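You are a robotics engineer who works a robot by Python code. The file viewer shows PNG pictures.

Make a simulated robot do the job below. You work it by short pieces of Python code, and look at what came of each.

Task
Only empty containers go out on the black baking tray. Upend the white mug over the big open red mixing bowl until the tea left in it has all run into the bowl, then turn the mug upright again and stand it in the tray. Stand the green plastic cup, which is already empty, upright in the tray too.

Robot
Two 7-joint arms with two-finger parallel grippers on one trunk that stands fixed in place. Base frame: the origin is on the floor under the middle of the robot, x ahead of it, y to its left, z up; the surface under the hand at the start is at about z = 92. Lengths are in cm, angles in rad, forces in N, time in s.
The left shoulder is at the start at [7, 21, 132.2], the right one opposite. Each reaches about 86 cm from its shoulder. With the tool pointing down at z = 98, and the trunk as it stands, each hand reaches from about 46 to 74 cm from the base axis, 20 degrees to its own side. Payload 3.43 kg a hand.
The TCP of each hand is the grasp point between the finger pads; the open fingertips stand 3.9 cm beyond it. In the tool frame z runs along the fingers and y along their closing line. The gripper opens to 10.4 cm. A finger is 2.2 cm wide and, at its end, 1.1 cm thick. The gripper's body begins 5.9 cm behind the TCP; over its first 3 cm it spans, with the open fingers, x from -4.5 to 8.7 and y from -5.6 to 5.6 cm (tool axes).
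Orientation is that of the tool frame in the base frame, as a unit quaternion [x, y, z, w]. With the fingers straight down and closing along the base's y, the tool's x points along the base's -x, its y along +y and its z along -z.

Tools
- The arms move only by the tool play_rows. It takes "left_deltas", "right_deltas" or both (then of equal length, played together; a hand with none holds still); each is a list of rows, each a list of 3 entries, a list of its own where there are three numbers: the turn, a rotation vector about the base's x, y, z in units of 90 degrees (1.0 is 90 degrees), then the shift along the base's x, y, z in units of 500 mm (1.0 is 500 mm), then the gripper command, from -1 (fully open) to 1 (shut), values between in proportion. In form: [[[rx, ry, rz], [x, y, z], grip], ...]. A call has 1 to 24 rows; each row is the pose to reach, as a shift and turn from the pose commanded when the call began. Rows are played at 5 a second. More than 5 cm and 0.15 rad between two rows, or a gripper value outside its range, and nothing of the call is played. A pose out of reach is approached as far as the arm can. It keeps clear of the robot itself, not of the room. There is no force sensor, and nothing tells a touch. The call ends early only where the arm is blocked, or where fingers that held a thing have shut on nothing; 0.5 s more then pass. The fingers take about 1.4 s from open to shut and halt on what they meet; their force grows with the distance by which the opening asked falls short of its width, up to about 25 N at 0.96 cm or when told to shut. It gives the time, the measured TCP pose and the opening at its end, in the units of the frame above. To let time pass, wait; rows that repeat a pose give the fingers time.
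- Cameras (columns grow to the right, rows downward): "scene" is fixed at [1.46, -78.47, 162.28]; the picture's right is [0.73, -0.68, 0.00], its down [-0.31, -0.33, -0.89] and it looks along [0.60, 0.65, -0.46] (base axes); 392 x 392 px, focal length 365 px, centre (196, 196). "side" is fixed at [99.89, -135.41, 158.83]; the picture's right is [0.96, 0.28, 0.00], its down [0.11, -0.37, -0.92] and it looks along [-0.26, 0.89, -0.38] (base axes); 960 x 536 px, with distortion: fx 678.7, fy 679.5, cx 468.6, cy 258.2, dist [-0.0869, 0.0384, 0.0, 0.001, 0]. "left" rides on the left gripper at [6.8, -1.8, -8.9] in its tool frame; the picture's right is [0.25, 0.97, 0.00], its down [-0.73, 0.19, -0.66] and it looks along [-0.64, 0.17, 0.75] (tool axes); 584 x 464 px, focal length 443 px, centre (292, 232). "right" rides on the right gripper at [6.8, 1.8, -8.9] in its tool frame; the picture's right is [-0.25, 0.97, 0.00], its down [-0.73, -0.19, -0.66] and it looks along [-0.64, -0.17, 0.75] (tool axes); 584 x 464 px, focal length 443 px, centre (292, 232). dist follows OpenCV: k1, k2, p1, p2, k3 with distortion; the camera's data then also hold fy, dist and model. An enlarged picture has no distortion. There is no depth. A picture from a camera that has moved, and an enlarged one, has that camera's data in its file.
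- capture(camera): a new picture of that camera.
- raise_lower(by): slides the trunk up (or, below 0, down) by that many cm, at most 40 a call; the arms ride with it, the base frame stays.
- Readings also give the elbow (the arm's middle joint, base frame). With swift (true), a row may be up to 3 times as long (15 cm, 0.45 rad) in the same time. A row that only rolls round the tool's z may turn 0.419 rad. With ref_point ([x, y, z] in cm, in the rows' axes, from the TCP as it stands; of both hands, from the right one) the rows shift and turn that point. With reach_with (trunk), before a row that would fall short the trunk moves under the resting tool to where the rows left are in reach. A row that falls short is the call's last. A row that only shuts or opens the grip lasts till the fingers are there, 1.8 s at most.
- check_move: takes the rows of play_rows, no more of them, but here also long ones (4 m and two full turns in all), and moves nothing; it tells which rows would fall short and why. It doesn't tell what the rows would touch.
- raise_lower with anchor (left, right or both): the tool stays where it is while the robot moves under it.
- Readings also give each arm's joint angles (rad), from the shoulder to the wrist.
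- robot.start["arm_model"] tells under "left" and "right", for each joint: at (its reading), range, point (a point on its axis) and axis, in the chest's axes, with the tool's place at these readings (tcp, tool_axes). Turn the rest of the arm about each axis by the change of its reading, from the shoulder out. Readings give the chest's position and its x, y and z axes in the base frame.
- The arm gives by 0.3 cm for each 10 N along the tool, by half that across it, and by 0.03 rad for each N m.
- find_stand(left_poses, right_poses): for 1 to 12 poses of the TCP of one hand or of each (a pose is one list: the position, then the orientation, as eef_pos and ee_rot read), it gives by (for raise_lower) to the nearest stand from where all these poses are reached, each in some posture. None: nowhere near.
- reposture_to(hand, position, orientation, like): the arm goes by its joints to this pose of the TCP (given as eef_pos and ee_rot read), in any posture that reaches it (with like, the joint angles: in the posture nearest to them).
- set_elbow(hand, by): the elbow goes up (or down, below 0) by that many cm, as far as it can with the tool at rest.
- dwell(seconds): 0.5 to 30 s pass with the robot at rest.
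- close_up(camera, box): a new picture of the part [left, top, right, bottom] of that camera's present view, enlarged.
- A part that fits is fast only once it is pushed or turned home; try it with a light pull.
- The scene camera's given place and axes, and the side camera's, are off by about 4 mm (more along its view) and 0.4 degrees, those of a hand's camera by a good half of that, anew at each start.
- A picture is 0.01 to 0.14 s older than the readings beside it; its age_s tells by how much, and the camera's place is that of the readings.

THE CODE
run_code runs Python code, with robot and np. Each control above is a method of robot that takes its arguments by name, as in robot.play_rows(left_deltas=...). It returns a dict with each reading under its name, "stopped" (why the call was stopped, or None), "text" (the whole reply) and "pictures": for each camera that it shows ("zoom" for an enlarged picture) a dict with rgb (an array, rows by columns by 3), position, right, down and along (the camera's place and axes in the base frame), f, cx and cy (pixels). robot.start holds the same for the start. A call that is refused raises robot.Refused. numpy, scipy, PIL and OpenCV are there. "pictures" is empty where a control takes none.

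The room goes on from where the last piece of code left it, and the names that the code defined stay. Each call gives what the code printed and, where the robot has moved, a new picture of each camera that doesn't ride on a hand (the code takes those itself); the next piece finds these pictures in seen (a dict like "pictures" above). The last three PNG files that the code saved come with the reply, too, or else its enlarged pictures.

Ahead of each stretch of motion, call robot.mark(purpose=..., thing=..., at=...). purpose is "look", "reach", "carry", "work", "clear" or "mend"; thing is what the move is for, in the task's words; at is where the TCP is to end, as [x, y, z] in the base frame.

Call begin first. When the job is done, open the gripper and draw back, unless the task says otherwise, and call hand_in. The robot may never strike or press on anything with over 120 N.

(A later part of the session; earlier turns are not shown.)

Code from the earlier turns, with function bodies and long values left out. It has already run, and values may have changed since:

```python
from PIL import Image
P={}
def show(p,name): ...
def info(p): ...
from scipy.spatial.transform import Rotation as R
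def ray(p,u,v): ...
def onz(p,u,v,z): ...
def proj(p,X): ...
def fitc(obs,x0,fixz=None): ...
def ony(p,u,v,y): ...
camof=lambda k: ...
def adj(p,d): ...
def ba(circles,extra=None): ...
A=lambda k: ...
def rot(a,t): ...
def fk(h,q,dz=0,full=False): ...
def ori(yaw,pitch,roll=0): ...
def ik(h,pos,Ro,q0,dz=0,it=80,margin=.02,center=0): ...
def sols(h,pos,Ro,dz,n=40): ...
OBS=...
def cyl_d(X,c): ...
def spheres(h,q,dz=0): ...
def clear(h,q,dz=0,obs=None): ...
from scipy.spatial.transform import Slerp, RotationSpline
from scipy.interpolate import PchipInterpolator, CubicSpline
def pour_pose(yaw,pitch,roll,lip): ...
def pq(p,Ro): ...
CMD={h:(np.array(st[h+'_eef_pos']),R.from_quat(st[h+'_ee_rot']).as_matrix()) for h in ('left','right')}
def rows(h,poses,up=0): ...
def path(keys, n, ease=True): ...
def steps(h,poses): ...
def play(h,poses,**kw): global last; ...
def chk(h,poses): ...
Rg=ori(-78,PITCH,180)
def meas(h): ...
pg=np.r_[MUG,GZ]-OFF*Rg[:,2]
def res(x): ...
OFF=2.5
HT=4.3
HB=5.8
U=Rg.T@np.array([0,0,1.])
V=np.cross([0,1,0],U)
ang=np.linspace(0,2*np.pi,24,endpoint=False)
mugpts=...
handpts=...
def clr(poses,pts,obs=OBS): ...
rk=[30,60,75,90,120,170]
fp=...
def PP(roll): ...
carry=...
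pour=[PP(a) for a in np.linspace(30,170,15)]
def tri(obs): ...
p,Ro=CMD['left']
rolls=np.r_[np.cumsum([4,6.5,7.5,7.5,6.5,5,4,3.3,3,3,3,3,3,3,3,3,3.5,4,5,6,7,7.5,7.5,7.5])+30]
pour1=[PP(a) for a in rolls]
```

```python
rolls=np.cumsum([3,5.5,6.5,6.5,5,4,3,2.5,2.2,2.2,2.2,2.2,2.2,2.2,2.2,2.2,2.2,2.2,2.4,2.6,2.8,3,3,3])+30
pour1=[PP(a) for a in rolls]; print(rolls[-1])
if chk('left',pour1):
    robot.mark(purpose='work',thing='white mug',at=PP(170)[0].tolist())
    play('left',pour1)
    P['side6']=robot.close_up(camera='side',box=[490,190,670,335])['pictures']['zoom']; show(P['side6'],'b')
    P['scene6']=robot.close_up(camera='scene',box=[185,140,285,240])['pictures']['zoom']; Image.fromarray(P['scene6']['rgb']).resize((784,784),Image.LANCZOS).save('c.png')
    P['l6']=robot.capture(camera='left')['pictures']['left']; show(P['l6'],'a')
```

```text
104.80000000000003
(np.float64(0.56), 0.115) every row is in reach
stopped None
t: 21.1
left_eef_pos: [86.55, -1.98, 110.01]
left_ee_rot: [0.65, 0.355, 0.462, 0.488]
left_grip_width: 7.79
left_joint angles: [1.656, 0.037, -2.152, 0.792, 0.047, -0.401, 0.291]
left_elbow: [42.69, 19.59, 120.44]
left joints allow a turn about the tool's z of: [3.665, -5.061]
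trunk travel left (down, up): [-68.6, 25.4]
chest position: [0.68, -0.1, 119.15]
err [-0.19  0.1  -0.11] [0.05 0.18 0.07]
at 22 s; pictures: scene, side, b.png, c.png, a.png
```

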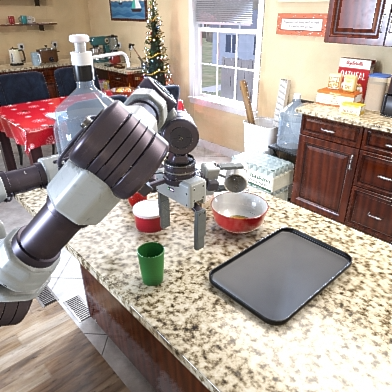

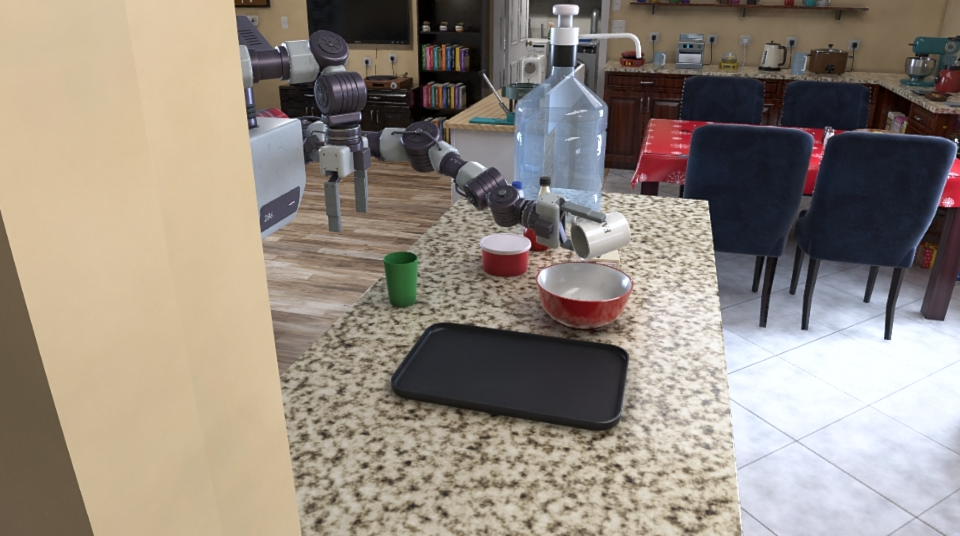

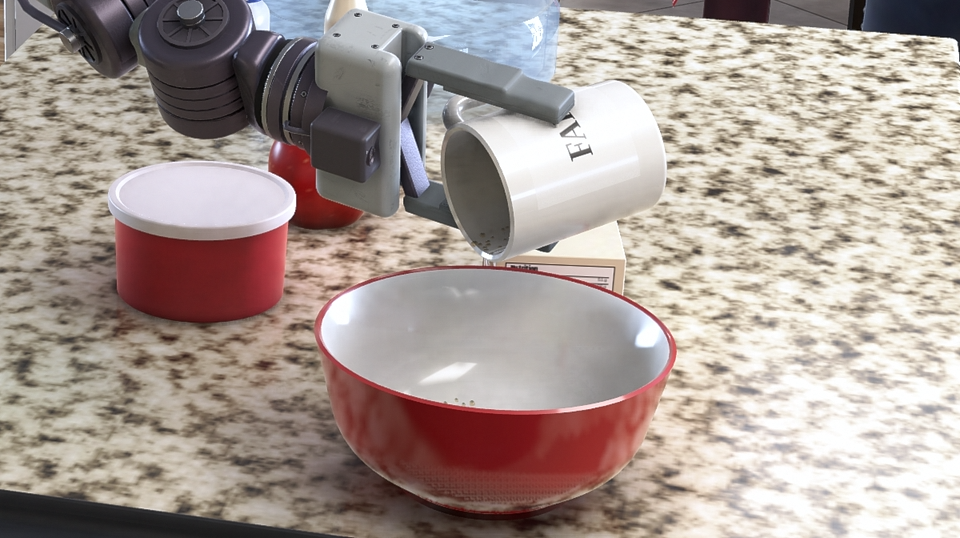

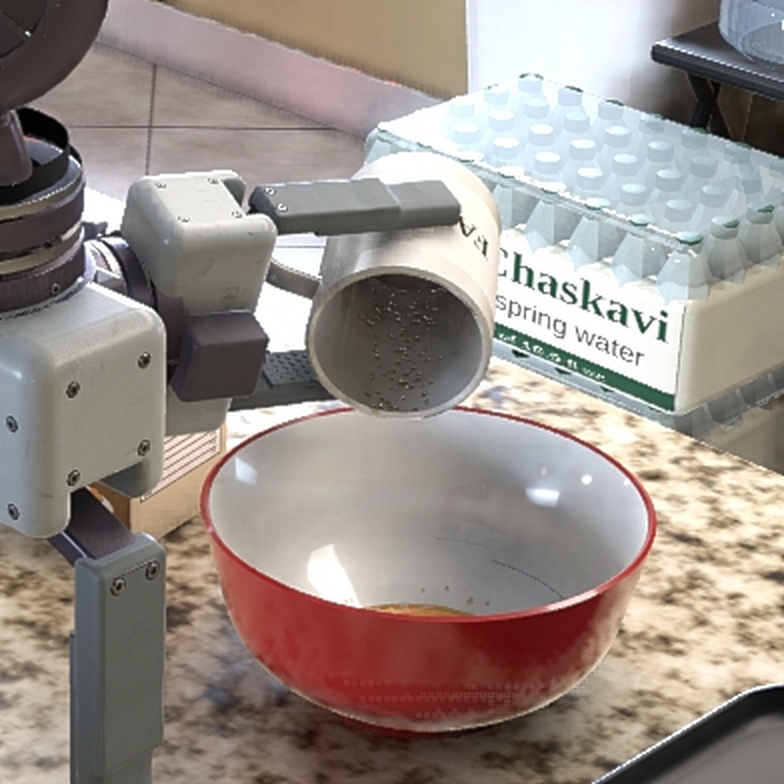

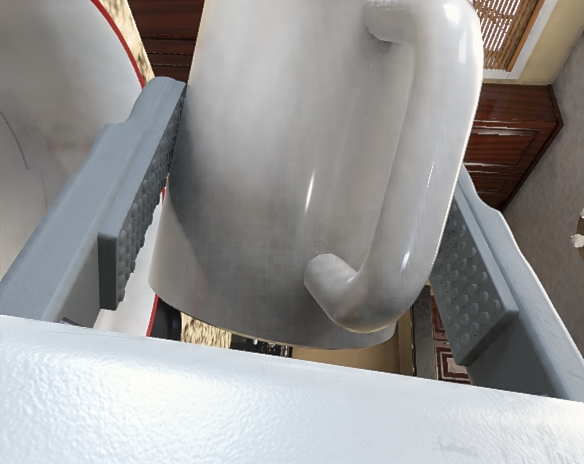

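```python
rolls=104.8+np.cumsum([4,6,7.5,7.5,7.5,7.5,7.5,7.5,6.2,4]); rolls=np.minimum(rolls,170)
pour2=[PP(a) for a in rolls]
if chk('left',pour2):
    robot.mark(purpose='work',thing='white mug',at=PP(170)[0].tolist())
    play('left',pour2)
    last=robot.dwell(seconds=2)
    P['side7']=robot.close_up(camera='side',box=[490,190,670,335])['pictures']['zoom']; show(P['side7'],'b')
    P['scene7']=robot.close_up(camera='scene',box=[185,140,285,240])['pictures']['zoom']; Image.fromarray(P['scene7']['rgb']).resize((784,784),Image.LANCZOS).save('c.png')
    P['l7']=robot.capture(camera='left')['pictures']['left']; show(P['l7'],'a')
```

```text
(np.float64(0.67), 0.132) every row is in reach
stopped None
t: 25.7
left_eef_pos: [83.24, -4.83, 110.5]
left_ee_rot: [0.687, -0.047, 0.703, 0.175]
left_grip_width: 7.79
left_joint angles: [1.641, 0.042, -2.185, 0.958, 0.241, -0.644, -0.939]
left_elbow: [42.57, 20.02, 119.77]
left joints allow a turn about the tool's z of: [2.443, -4.712]
trunk travel left (down, up): [-68.6, 25.4]
chest position: [0.58, -0.1, 119.11]
err [-0.22  0.36 -0.12] [-0.03  0.11  0.1 ]
at 28 s; pictures: scene, side, b.png, c.png, a.png
```

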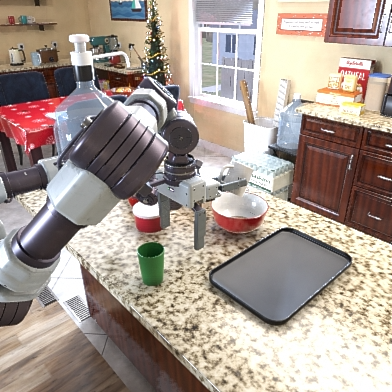

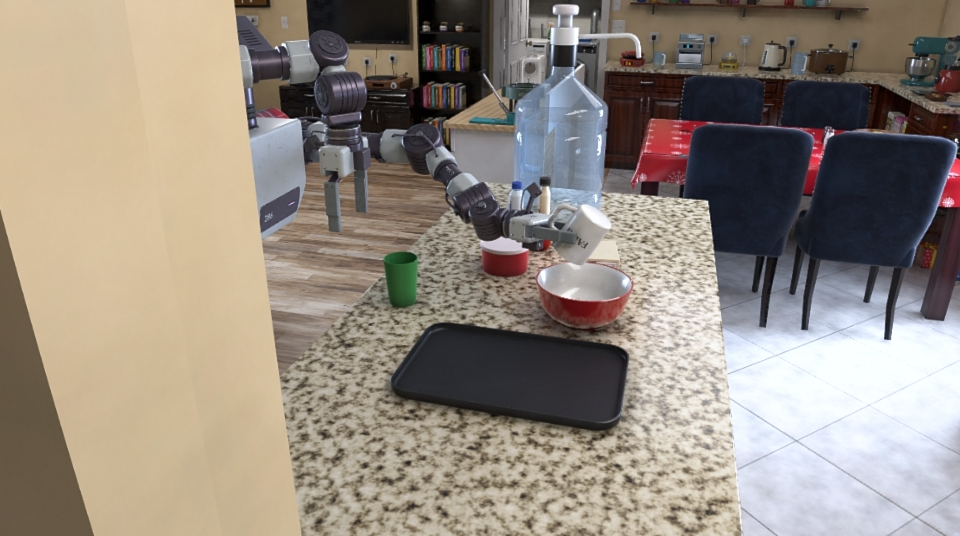

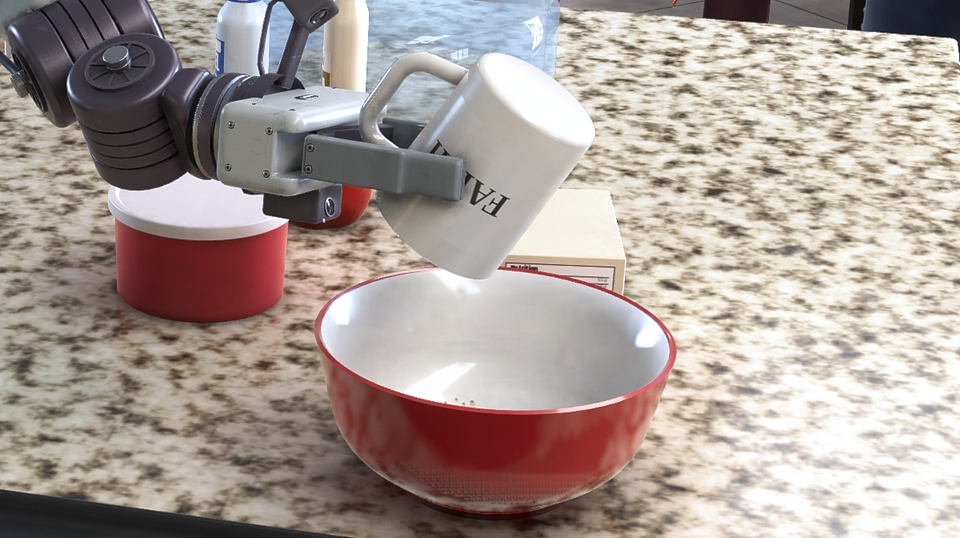

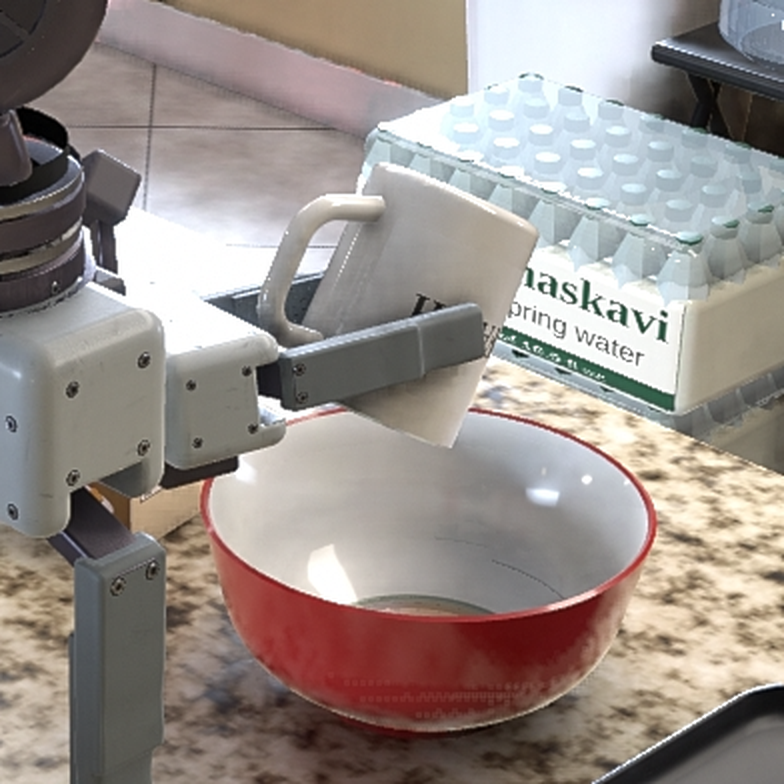

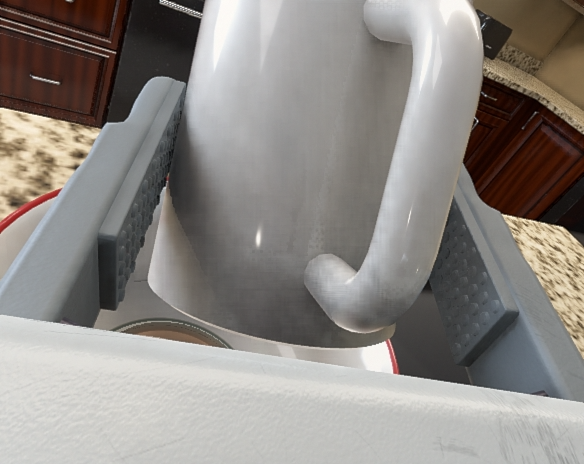

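```python
P['side8']=robot.close_up(camera='side',box=[385,315,545,420])['pictures']['zoom']
im=P['side8']['rgb'].astype(float)/255; Image.fromarray((np.clip(im**.55,0,1)*255).astype('uint8')).save('a.png')
P['r8']=robot.close_up(camera='right',box=[290,110,440,230])['pictures']['zoom']; show(P['r8'],'b')
q0=last['left_joint angles']
for xy in [(68,-27.5),(70,-27.5),(72,-27)]:
  for yaw in (-45,-55,-62):
    Ro=ori(yaw,33,180); pos=np.array([*xy,0])-OFF*Ro[:,2]; pos[2]=pg[2]+.3
    q,e=ik('left',pos,Ro,[1.6,0,-2.0,.8,-.3,-.1,1.7],-13,it=200)
    print(xy,yaw,q,round(e,3),clear('left',q,-13),fk('left',q,-13,True)[2][3])
```

```text
(68, -27.5) -45 [ 1.59 -0.22 -1.83  0.99 -0.45 -0.27  1.95] 0.0 ('cup', np.float64(2.2)) [ 41.16  10.48 119.01]
(68, -27.5) -55 [ 1.59 -0.19 -1.87  0.94 -0.37 -0.06  1.83] 0.001 ('cup', np.float64(2.7)) [ 41.47  11.53 118.95]
(68, -27.5) -62 [ 1.58 -0.19 -1.89  0.86 -0.32  0.12  1.75] 0.001 ('cup', np.float64(3.5)) [ 41.46  11.5  118.72]
(70, -27.5) -45 [ 1.58 -0.26 -1.84  0.86 -0.44 -0.19  1.92] 0.001 ('cup', np.float64(2.6)) [ 40.74   9.21 118.58]
(70, -27.5) -55 [ 1.57 -0.24 -1.88  0.79 -0.36  0.04  1.8 ] 0.001 ('cup', np.float64(3.4)) [ 40.97   9.9  118.38]
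(70, -27.5) -62 [ 1.56 -0.25 -1.91  0.68 -0.32  0.24  1.73] 0.0 ('cup', np.float64(4.0)) [ 40.77   9.35 117.98]
(72, -27) -45 [ 1.56 -0.29 -1.85  0.73 -0.42 -0.09  1.88] 0.001 ('cup', np.float64(3.1)) [ 40.31   8.08 118.12]
(72, -27) -55 [ 1.55 -0.29 -1.9   0.62 -0.35  0.16  1.77] 0.0 ('cup', np.float64(3.9)) [ 40.32   8.16 117.71]
(72, -27) -62 [ 1.53 -0.34 -1.95  0.44 -0.31  0.39  1.7 ] 0.001 ('cup', np.float64(4.2)) [ 39.64   6.63 116.88]
at 28 s; pictures: a.png, b.png
```

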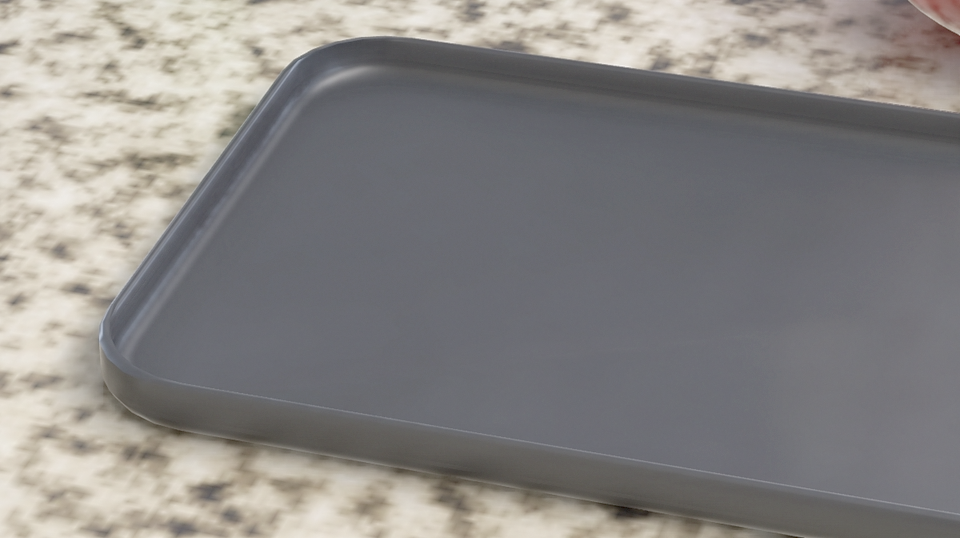

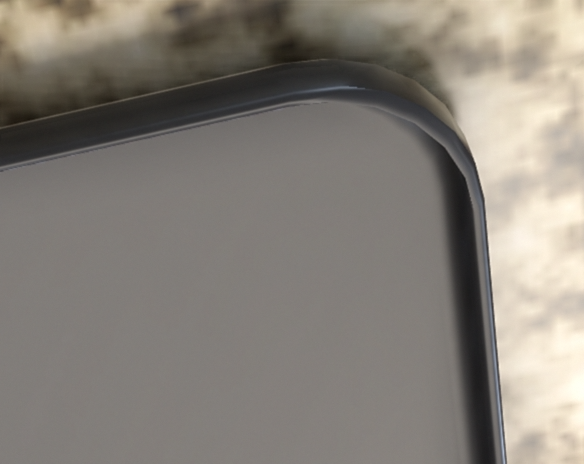

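```python
Rp=ori(-56,33,180); pp=np.array([70,-27.5,0])-OFF*Rp[:,2]; pp[2]=pg[2]+.3
p0=CMD['left'][0]
up=path([(0,*CMD['left'],1),(50,[84.6,-4.2,111.0],ori(-18,4,300),1),(110,[84.2,-4.6,112.0],ori(-21,17,240),1),(175,[80.5,-9.5,112.0],ori(-30,33,180),1)],24,ease=False)
w=np.r_[.55,.85,np.ones(20),.85,.6]; s=np.cumsum(w)/w.sum()
dense=path([(0,*CMD['left'],1),(50,[84.6,-4.2,111.0],ori(-18,4,300),1),(111,[84.2,-4.6,112.0],ori(-21,17,240),1),(171,[80.5,-9.5,112.0],ori(-30,33,180),1)],1000,ease=False)
up=[dense[int(round(t*1000))-1] for t in s]
hover=pp+[0,0,2.5]
go=path([(0,*up[-1]),(.45,[73,-20.5,110.5],ori(-47,33,180),1),(.75,[69.2,-25,106],ori(-55,33,180),1),(1,hover,Rp,1)],13)
print(clr(up+go,mugpts),clr(up+go,handpts))
t=robot.check_move(left_deltas=rows('left',up[2::3]+go+[(pp,Rp,1)]))['text']; print(t)
if chk('left',up) and t.startswith('every') and min(clr(up+go,mugpts).values())>1.8 and min(clr(up+go,handpts).values())>1.8:
    robot.mark(purpose='work',thing='white mug',at=up[-1][0].tolist())
    r=play('left',up)
    if r['stopped'] is None and chk('left',go):
        robot.mark(purpose='carry',thing='white mug',at=pp.tolist())
        play('left',go)
    P['side9']=robot.close_up(camera='side',box=[360,190,580,390])['pictures']['zoom']; show(P['side9'],'b')
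    P['scene9']=robot.close_up(camera='scene',box=[130,160,280,310])['pictures']['zoom']; Image.fromarray(P['scene9']['rgb']).resize((784,784),Image.LANCZOS).save('c.png')
    P['r9']=robot.capture(camera='right')['pictures']['right']; P['l9']=robot.capture(camera='left')['pictures']['left']
    Image.fromarray(np.hstack([P['l9']['rgb'],P['r9']['rgb']])).save('a.png')
```

```text
{'cup': 20.9, 'tub': 20.6, 'bowl': 2.9, 'apple': 32.0, 'blue': 55.4, 'van': 50.1, 'jug': 52.9, 'box': 11.0} {'cup': 7.3, 'tub': 8.0, 'bowl': 2.9, 'apple': 20.9, 'blue': 41.4, 'van': 39.0, 'jug': 42.7, 'box': 10.6}
every row is in reach
(np.float64(1.04), 0.133) every row is in reach
stopped None
t: 32.9
left_eef_pos: [80.49, -9.13, 111.84]
left_ee_rot: [0.23, 0.849, -0.125, 0.458]
left_grip_width: 7.79
left_joint angles: [1.426, -0.148, -0.504, 0.642, -0.717, -0.768, 0.826]
left_elbow: [41.76, 14.34, 116.18]
left joints allow a turn about the tool's z of: [5.585, -2.094]
trunk travel left (down, up): [-68.6, 25.4]
chest position: [0.66, -0.27, 118.79]
err [-0.01  0.37 -0.16] [ 0.07  0.29 -0.36]
(np.float64(2.64), 0.062) every row is in reach
stopped None
t: 36.1
left_eef_pos: [68.57, -25.43, 101.58]
left_ee_rot: [0.411, 0.776, -0.227, 0.422]
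left_grip_width: 7.79
left_joint angles: [1.189, -0.307, -0.592, 0.764, -0.775, -0.607, 0.677]
left_elbow: [39.06, 8.61, 108.63]
left joints allow a turn about the tool's z of: [5.411, -0.698]
trunk travel left (down, up): [-68.2, 25.8]
chest position: [0.47, -0.17, 118.67]
err [-0.26  0.33 -0.27] [-0.37  0.12  0.02]
at 36 s; pictures: scene, side, b.png, c.png, a.png
```

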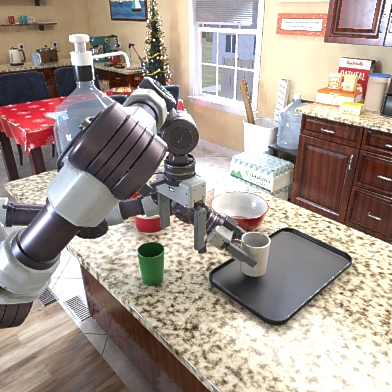

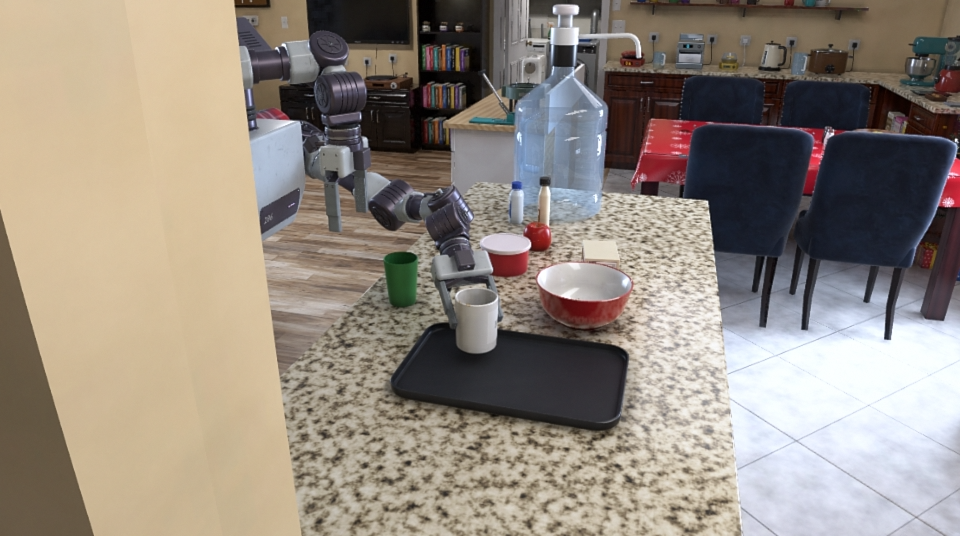

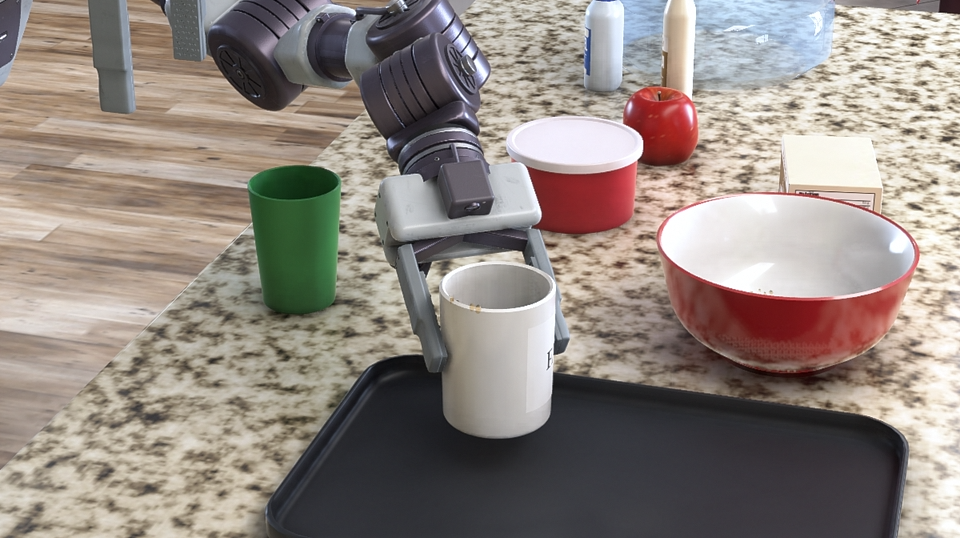

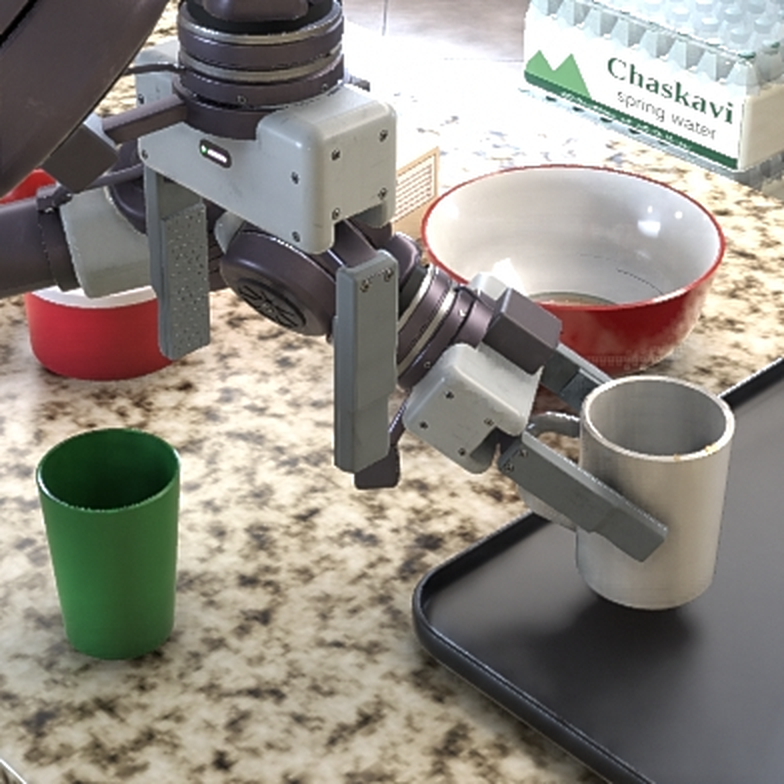

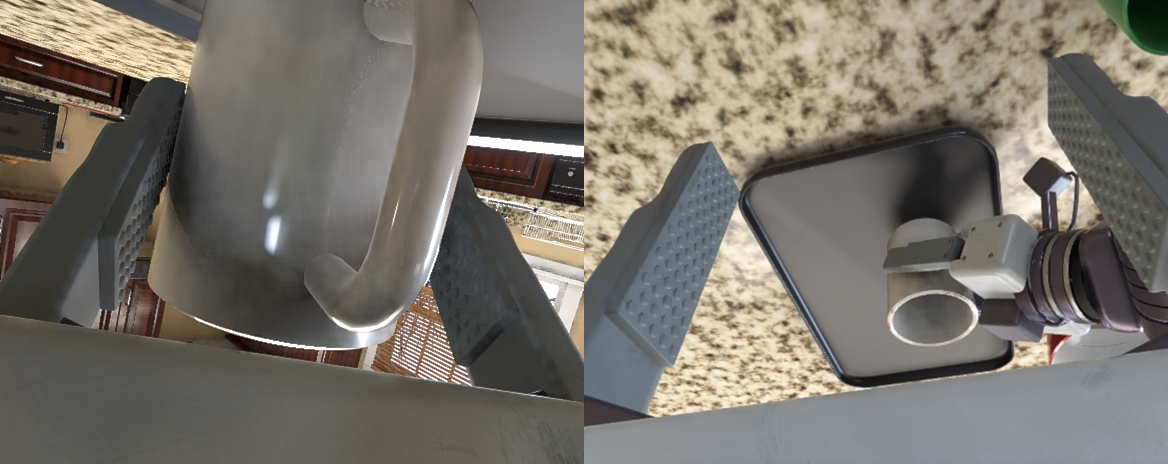

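```python
q=np.array(last['left_joint angles']); q2,e=ik('left',pp,Rp,q,-13.5)
print(fk('left',q2,-13.5,True)[2][3:6],clear('left',q2,-13.5))
dn=[(pp+[0,0,z],Rp,1) for z in (1.7,.9,.35,0)]
if chk('left',dn):
    robot.mark(purpose='carry',thing='white mug',at=pp.tolist())
    play('left',dn)
    P['side10']=robot.close_up(camera='side',box=[360,190,580,390])['pictures']['zoom']; show(P['side10'],'b')
    P['scene10']=robot.close_up(camera='scene',box=[190,205,280,295])['pictures']['zoom']; Image.fromarray(P['scene10']['rgb']).resize((784,784),Image.LANCZOS).save('c.png')
    P['r10']=robot.capture(camera='right')['pictures']['right']; P['l10']=robot.capture(camera='left')['pictures']['left']
    Image.fromarray(np.hstack([P['l10']['rgb'],P['r10']['rgb']])).save('a.png')
```

```text
[[ 38.68   7.79 108.78]
 [ 57.27  -4.69 111.1 ]
 [ 59.47 -11.88 110.22]] ('cup', np.float64(0.6))
(np.float64(0.8), 0.0) every row is in reach
stopped None
t: 37.2
left_eef_pos: [68.55, -25.44, 99.33]
left_ee_rot: [0.411, 0.776, -0.227, 0.422]
left_grip_width: 7.79
left_joint angles: [1.155, -0.305, -0.616, 0.747, -0.731, -0.574, 0.639]
left_elbow: [38.57, 8.58, 107.61]
left joints allow a turn about the tool's z of: [5.411, -0.524]
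trunk travel left (down, up): [-68.2, 25.8]
chest position: [0.47, -0.18, 118.67]
err [-0.28  0.32 -0.02] [-0.37  0.12  0.02]
at 37 s; pictures: scene, side, b.png, c.png, a.png
```

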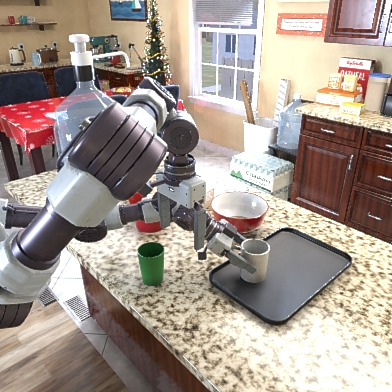

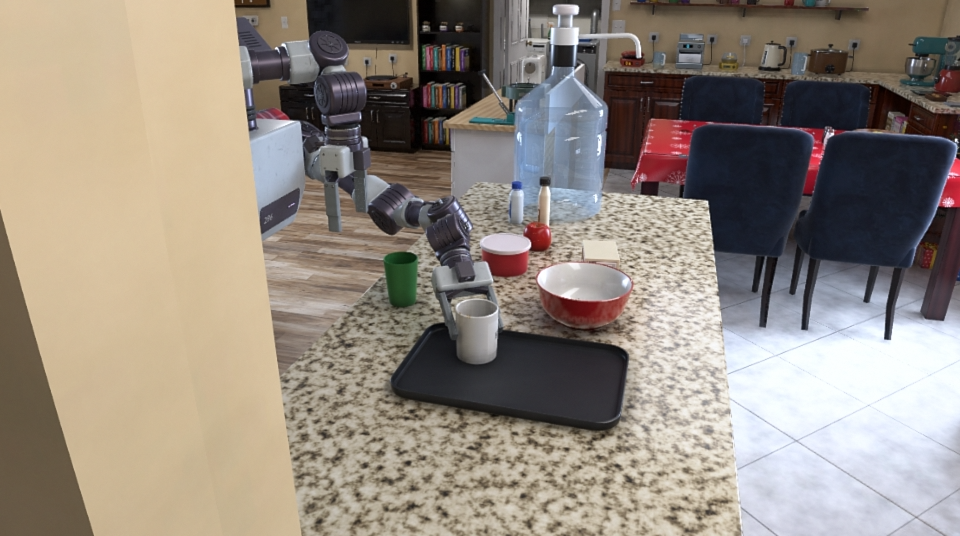

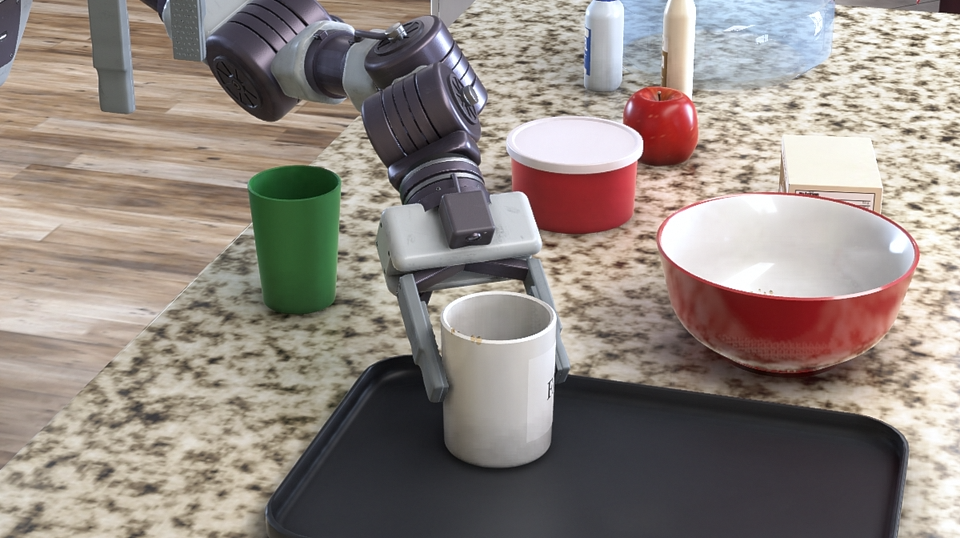

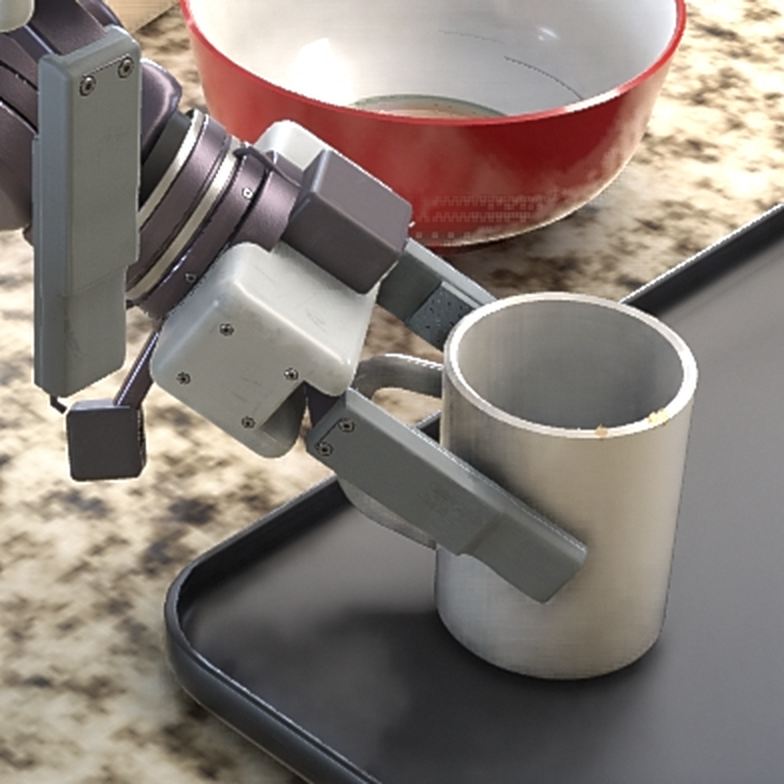

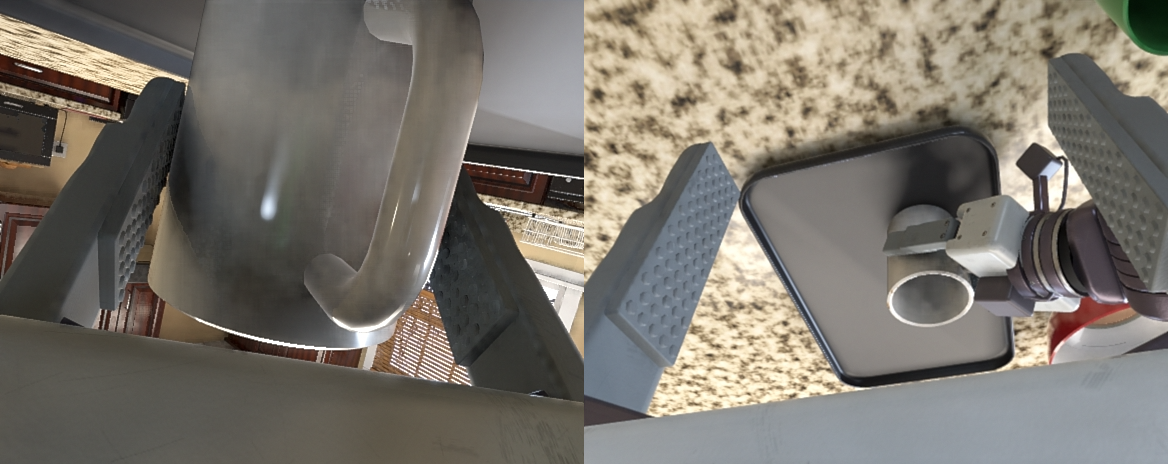

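```python
hd=np.array([np.cos(np.radians(-56)),np.sin(np.radians(-56)),0])
end=np.array([73,7,119.])
ret=[(pp,Rp,-1)]+path([(0,pp,Rp,-1),(.25,pp-4.5*hd+[0,0,7],Rp,-1),(.55,[67.5,-11,114],ori(-45,33,180),-1),(1,end,ori(-25,33,180),-1)],15)
q=np.array(last['left_joint angles']); OBS['mug']=(69.8,-27.3,4,102.4)
for p,Ro,g in ret[1::2]:
    q,e=ik('left',p,Ro,q,-13.5); print(p,fk('left',q,-13.5,True)[2][3],clear('left',q,-13.5))
tipp=np.array([[x,y,z] for x in (-1.1,1.1) for y in (-5.2,5.2) for z in (3.9,2,0)])
print(clr(ret,tipp))
if chk('left',ret):
    robot.mark(purpose='clear',thing='white mug',at=end.tolist())
    play('left',ret)
    P['side11']=robot.close_up(camera='side',box=[360,220,580,400])['pictures']['zoom']; show(P['side11'],'b')
    P['r11']=robot.capture(camera='right')['pictures']['right']; show(P['r11'],'a')
    print(last['text'])
```

```text
[ 68.2  -25.48 100.5 ] [ 38.75   8.39 108.23] ('cup', np.float64(1.1))
[ 66.78 -23.94 103.68] [ 39.09   9.88 107.6 ] ('cup', np.float64(3.0))
[ 66.35 -20.86 107.63] [ 39.79  11.41 108.21] ('cup', np.float64(4.6))
[ 66.98 -14.74 112.11] [ 40.79  13.86 109.48] ('cup', np.float64(6.9))
[ 68.02  -8.15 115.16] [ 41.71  16.92 111.16] ('cup', np.float64(10.7))
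[ 69.66  -2.05 117.3 ] [ 42.47  23.89 115.19] ('cup', np.float64(14.9))
[ 71.51   3.22 118.56] [ 42.28  26.35 116.26] ('tub', np.float64(15.3))
[ 73.   7. 119.] [ 42.02  28.03 116.76] ('tub', np.float64(15.4))
{'cup': 15.9, 'tub': 18.4, 'bowl': 10.2, 'apple': 23.3, 'blue': 41.9, 'van': 37.5, 'jug': 40.2, 'box': 17.3, 'mug': 0.6}
(np.float64(4.05), 0.063) every row is in reach
stopped None
t: 41.4
left_eef_pos: [72.6, 7.48, 118.98]
left_ee_rot: [0.193, 0.858, -0.106, 0.465]
left_grip_width: 10.37
left_joint angles: [1.583, 0.396, -0.899, 1.353, -1.262, -0.536, 1.784]
left_elbow: [40.69, 32.5, 121.27]
left joints allow a turn about the tool's z of: [5.585, -1.396]
trunk travel left (down, up): [-68.2, 25.8]
chest position: [0.57, -0.08, 118.7]
err [-0.4   0.48 -0.02] [-0.1   0.11 -0.43]
t: 41.4
left_eef_pos: [72.6, 7.48, 118.98]
left_ee_rot: [0.193, 0.858, -0.106, 0.465]
left_grip_width: 10.37
left_joint angles: [1.583, 0.396, -0.899, 1.353, -1.262, -0.536, 1.784]
left_elbow: [40.69, 32.5, 121.27]
right_eef_pos: [44.42, -26.02, 120.43]
right_ee_rot: [0.0, 1.0, 0.001, -0.001]
right_grip_width: 10.42
right_joint angles: [-0.49, 2.557, 0.901, 1.798, -1.452, 0.827, 2.527]
right_elbow: [23.01, -38.81, 145.3]
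left joints allow a turn about the tool's z of: [5.585, -1.396]
trunk travel left (down, up): [-68.2, 25.8]
chest position: [0.57, -0.08, 118.7]
chest axes: [[1.0, 0.0, -0.0043], [0.0, 1.0, 0.0003], [0.0043, -0.0003, 1.0]]
at 41 s; pictures: scene, side, b.png, a.png
```

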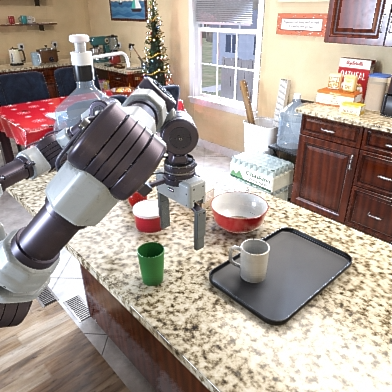

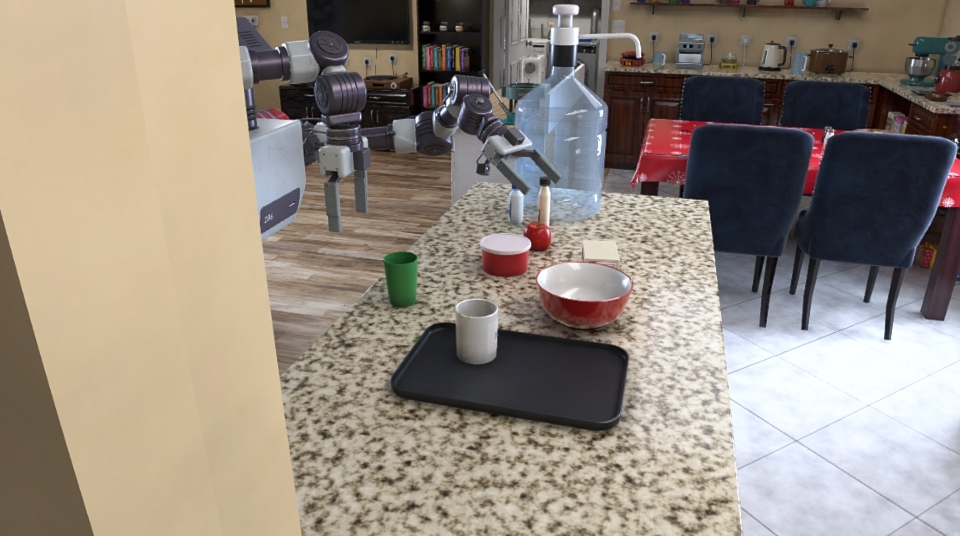

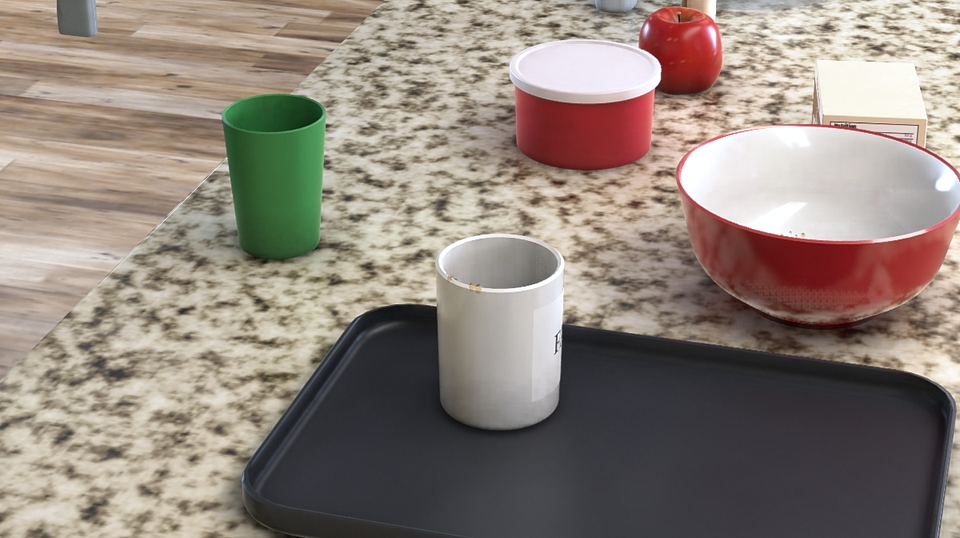

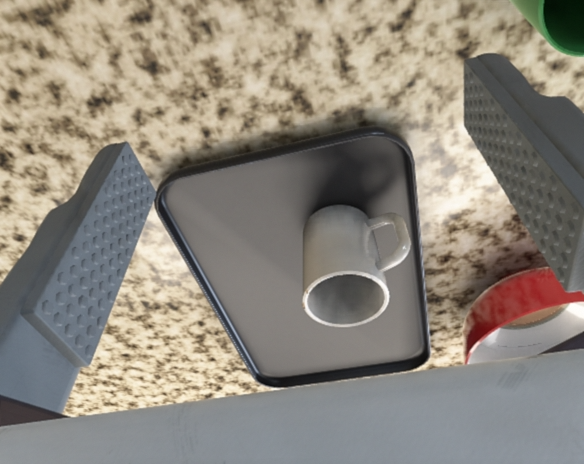

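```python
CMD['right']=meas('right')
CUP=np.array([47.7,-8.6]); Rc=ori(25,78,180); pc=np.r_[CUP,100.6]
prec=pc-8*Rc[:,2]
Rt=ori(18,78,180); pt=np.array([65.3,-37.6,pc[2]+.35])
full=[(prec,Rc,-1),(pc,Rc,-1),(pc+[1,-2,6],Rc,-1),(np.array([56,-33,107.]),Rt,-1),(pt+[0,0,5],Rt,-1),(pt,Rt,-1),(pt+[-4,0,16],Rt,-1)]
t=robot.check_move(right_deltas=rows('right',full))['text']; print(t)
Rmid=Slerp([0,1],R.from_matrix([CMD['right'][1],Rc]))(.7).as_matrix()
ap=path([(0,*CMD['right'],-1),(.65,[45.6,-12.3,114.5],Rmid,-1),(1,prec,Rc,-1)],10)
if t.startswith('every') and chk('right',ap):
    robot.mark(purpose='reach',thing='green plastic cup',at=pc.tolist())
    play('right',ap)
    P['r12']=robot.capture(camera='right')['pictures']['right']; show(P['r12'],'a')
    P['side12']=robot.close_up(camera='side',box=[340,195,480,315])['pictures']['zoom']; show(P['side12'],'b')
    P['scene12']=robot.close_up(camera='scene',box=[100,195,195,290])['pictures']['zoom']; Image.fromarray(P['scene12']['rgb']).resize((784,784),Image.LANCZOS).save('c.png')
```

```text
right hand would fall short: row 1, 2, 3, 5, 7 (row 1: joint 2, 5 at its end (1 is at the shoulder); short by 7.5 cm and 0.175 rad; another posture of the arm reaches the last pose; with reach_with the robot looks for a place from which the rows are in reach)
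at 41 s; pictures: scene, side
```

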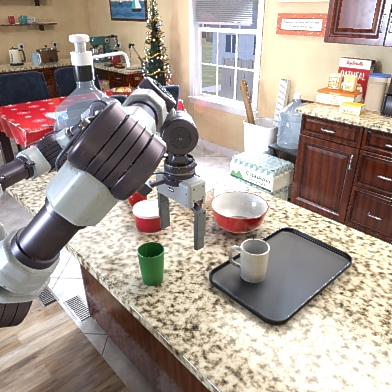

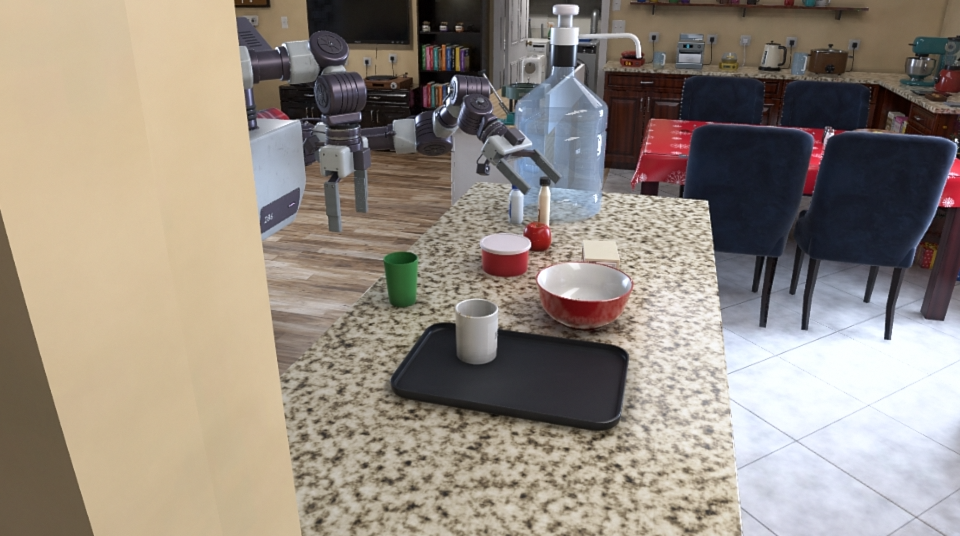

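```python
qr=np.array(last['right_joint angles'])
for pitch in (90,75,60,50,40):
  for yaw in (-30,0,30,60,90):
    Rc=ori(yaw,pitch,180); pc=np.r_[CUP,100.6]
    t=robot.check_move(right_deltas=rows('right',[(pc-8*Rc[:,2],Rc,-1),(pc,Rc,-1),(pc+[1,-2,6],Rc,-1)]))['text']
    q,e=ik('right',pc,Rc,qr,-13.5,it=200)
    print(pitch,yaw,q,round(e,3),fk('right',q,-13.5,True)[2][3],t[:110])
```

```text
90 -30 [-1.13  2.55  1.27  1.71 -1.36  0.48  2.98] 0.446 [ 35.57 -38.41 131.07] right hand would fall short: row 1, 2, 3 (row 1: joint 2, 5 at its end (1 is at the shoulder); short by 17.1 c
90 0 [-1.13  2.55  1.29  2.01 -1.23  0.3   2.98] 0.237 [ 35.55 -38.39 131.14] right hand would fall short: row 1, 2, 3 (row 1: joint 2, 5 at its end (1 is at the shoulder); short by 17.1 c
90 30 [-1.13  2.55  1.3   2.06 -1.23  0.28  2.54] 0.231 [ 35.54 -38.38 131.18] right hand would fall short: row 1, 2, 3 (row 1: joint 2, 5 at its end (1 is at the shoulder); short by 17.1 c
90 60 [-1.13  2.55  1.3   2.06 -1.23  0.28  2.01] 0.231 [ 35.54 -38.38 131.18] right hand would fall short: row 1, 2, 3 (row 1: joint 2, 5 at its end (1 is at the shoulder); short by 17.3 c
90 90 [-1.13  2.55  1.3   2.06 -1.23  0.28  1.49] 0.231 [ 35.54 -38.38 131.18] right hand would fall short: row 1, 2, 3 (row 1: joint 2, 5 at its end (1 is at the shoulder); short by 16.8 c
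75 -30 [-1.13  2.55  1.3   1.78 -1.35  0.26  2.98] 0.526 [ 35.54 -38.38 131.16] right hand would fall short: row 1, 2, 3 (row 1: joint 2, 5, 7 at its end (1 is at the shoulder); short by 15.
75 0 [-1.13  2.55  1.29  2.09 -1.21  0.07  2.98] 0.228 [ 35.55 -38.39 131.13] right hand would fall short: row 1, 2, 3 (row 1: joint 2, 5, 7 at its end (1 is at the shoulder); short by 10.
75 30 [-1.13  2.55  1.29  2.16 -1.14  0.05  2.62] 0.117 [ 35.55 -38.39 131.14] right hand would fall short: row 1, 2, 3 (row 1: joint 2, 5 at its end (1 is at the shoulder); short by 5.1 cm
75 60 [-1.13  2.55  1.25  2.09 -1.05  0.16  2.05] 0.069 [ 35.58 -38.41 131.04] right hand would fall short: row 2, 3 (row 2: joint 1, 2 at its end (1 is at the shoulder); short by 6.0 cm an
75 90 [-1.13  2.55  1.22  2.   -1.02  0.32  1.47] 0.073 [ 35.6  -38.44 130.95] right hand would fall short: row 1, 2, 3 (row 1: joint 1, 2 at its end (1 is at the shoulder); short by 0.4 cm
60 -30 [-1.13  2.55  1.38  1.85 -1.45  0.07  2.98] 0.621 [ 35.47 -38.33 131.4 ] right hand would fall short: row 1, 2, 3 (row 1: joint 2, 5, 7 at its end (1 is at the shoulder); short by 17.
60 0 [-1.13  2.55  1.22  2.18 -1.12 -0.22  2.98] 0.265 [ 35.6  -38.44 130.95] right hand would fall short: row 1, 2, 3 (row 1: joint 5, 7 at its end (1 is at the shoulder); short by 13.0 c
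60 30 [-1.13  2.55  1.24  2.3  -1.03 -0.26  2.71] 0.036 [ 35.59 -38.43 130.99] right hand would fall short: row 2 (row 2: joint 1, 2 at its end (1 is at the shoulder); short by 3.0 cm and 0
60 60 [-1.08  2.48  1.08  2.18 -0.73 -0.01  2.03] 0.0 [ 33.81 -40.72 131.49] every row is in reach
60 90 [-1.09  2.49  1.03  1.98 -0.67  0.36  1.44] 0.0 [ 34.26 -40.34 131.13] every row is in reach
50 -30 [-1.13  2.55  1.39  1.91 -1.45 -0.08  2.98] 0.684 [ 35.46 -38.33 131.42] right hand would fall short: row 1, 2, 3 (row 1: joint 2, 7 at its end (1 is at the shoulder); short by 18.4 c
50 0 [-1.13  2.55  1.47  2.21 -1.45 -0.18  2.98] 0.395 [ 35.37 -38.3  131.66] right hand would fall short: row 1, 2, 3 (row 1: joint 7 at its end (1 is at the shoulder); short by 14.8 cm a
50 30 [-1.13  2.55  1.16  2.39 -0.94 -0.52  2.74] 0.006 [ 35.64 -38.5  130.76] right hand would fall short: row 1 (row 1: joint 2, 4 at its end (1 is at the shoulder); short by 2.3 cm and 0
50 60 [-1.13  2.35  1.06  2.24 -0.58 -0.12  1.92] 0.001 [ 32.13 -44.15 128.82] every row is in reach
50 90 [-1.13  2.39  0.99  1.99 -0.5   0.39  1.39] 0.0 [ 32.96 -43.13 129.02] every row is in reach
40 -30 [-1.13  2.55  1.39  1.97 -1.45 -0.24  2.98] 0.745 [ 35.46 -38.33 131.41] right hand would fall short: row 1, 2, 3 (row 1: joint 5, 7 at its end (1 is at the shoulder); short by 19.7 c
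40 0 [-1.13  2.55  1.46  2.27 -1.45 -0.34  2.98] 0.456 [ 35.38 -38.3  131.63] right hand would fall short: row 1, 2, 3 (row 1: joint 5, 7 at its end (1 is at the shoulder); short by 16.1 c
40 30 [-1.12  2.53  0.99  2.46 -0.71 -0.8   2.63] 0.001 [ 35.3  -39.16 130.58] right hand would fall short: row 1, 2 (row 1: joint 4 at its end (1 is at the shoulder); short by 6.7 cm and 0
40 60 [-1.13  2.28  0.9   2.27 -0.29 -0.2   1.76] 0.0 [ 30.5  -46.24 127.62] every row is in reach
40 90 [-1.13  2.35  0.85  1.99 -0.24  0.43  1.36] 0.0 [ 31.97 -44.58 128.19] every row is in reach
at 41 s; pictures: scene, side
```

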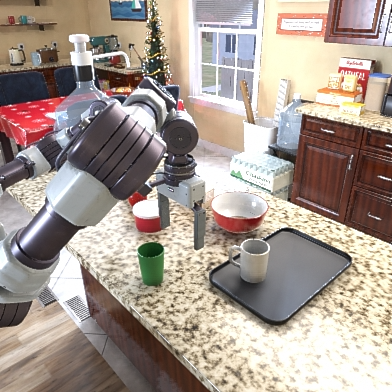

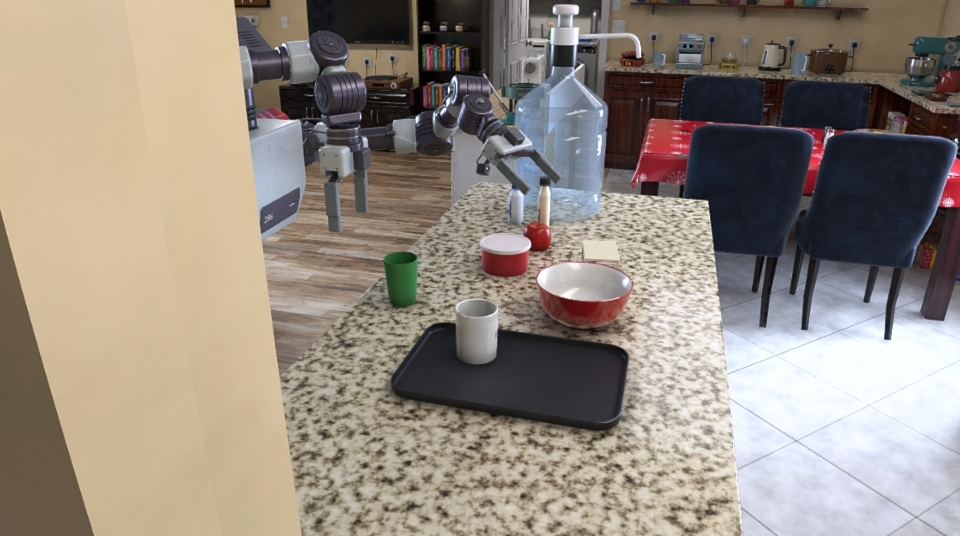

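```python
for pitch in (58,50):
  Rc=ori(68,pitch,180); pc=np.r_[CUP,100.3]
  for yaw in (20,40,55,68):
    Rt=ori(yaw,pitch,180); pt=np.array([65.3,-37.6,pc[2]+.35])
    full=[(pc-8*Rc[:,2],Rc,-1),(pc,Rc,-1),(pc+[1,-2,6],Rc,-1),(np.array([55,-33,106.5]),Rt,-1),(pt+[0,0,5],Rt,-1),(pt,Rt,-1),(pt-[0,0,1],Rt,-1),(pt-10*Rt[:,2]+[0,0,8],Rt,-1)]
    t=robot.check_move(right_deltas=rows('right',full))['text']
    q,e=ik('right',pt,Rt,qr,-13.5,it=200)
    print(pitch,yaw,q,round(e,3),fk('right',q,-13.5,True)[2][3],t[:150])
```

```text
58 20 [-1.05  2.27  0.79  1.44 -0.68  0.23  1.9 ] 0.0 [ 29.53 -46.57 129.05] every row is in reach
58 40 [-1.09  2.3   0.77  1.27 -0.63  0.53  1.53] 0.0 [ 30.41 -46.04 128.37] every row is in reach
58 55 [-1.13  2.36  0.72  1.1  -0.61  0.78  1.27] 0.0 [ 32.24 -44.37 128.01] every row is in reach
58 68 [-1.13  2.46  0.47  0.98 -0.29  1.04  1.28] 0.0 [ 34.09 -42.05 128.4 ] every row is in reach
50 20 [-1.07  2.17  0.81  1.54 -0.55  0.12  1.88] 0.001 [ 27.33 -48.88 127.47] every row is in reach
50 40 [-1.12  2.2   0.81  1.34 -0.51  0.48  1.53] 0.0 [ 28.32 -48.36 126.73] every row is in reach
50 55 [-1.13  2.29  0.68  1.16 -0.38  0.79  1.37] 0.0 [ 30.54 -46.37 127.12] every row is in reach
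50 68 [-1.13  2.42  0.32  1.01  0.2   1.04  1.61] 0.017 [ 32.95 -43.71 127.68] right hand would fall short: row 7 (row 7: joint 1 at its end (1 is at the shoulder); short by 0.8 cm and 0.0 rad; another posture of the arm reaches
at 41 s; pictures: scene, side
```

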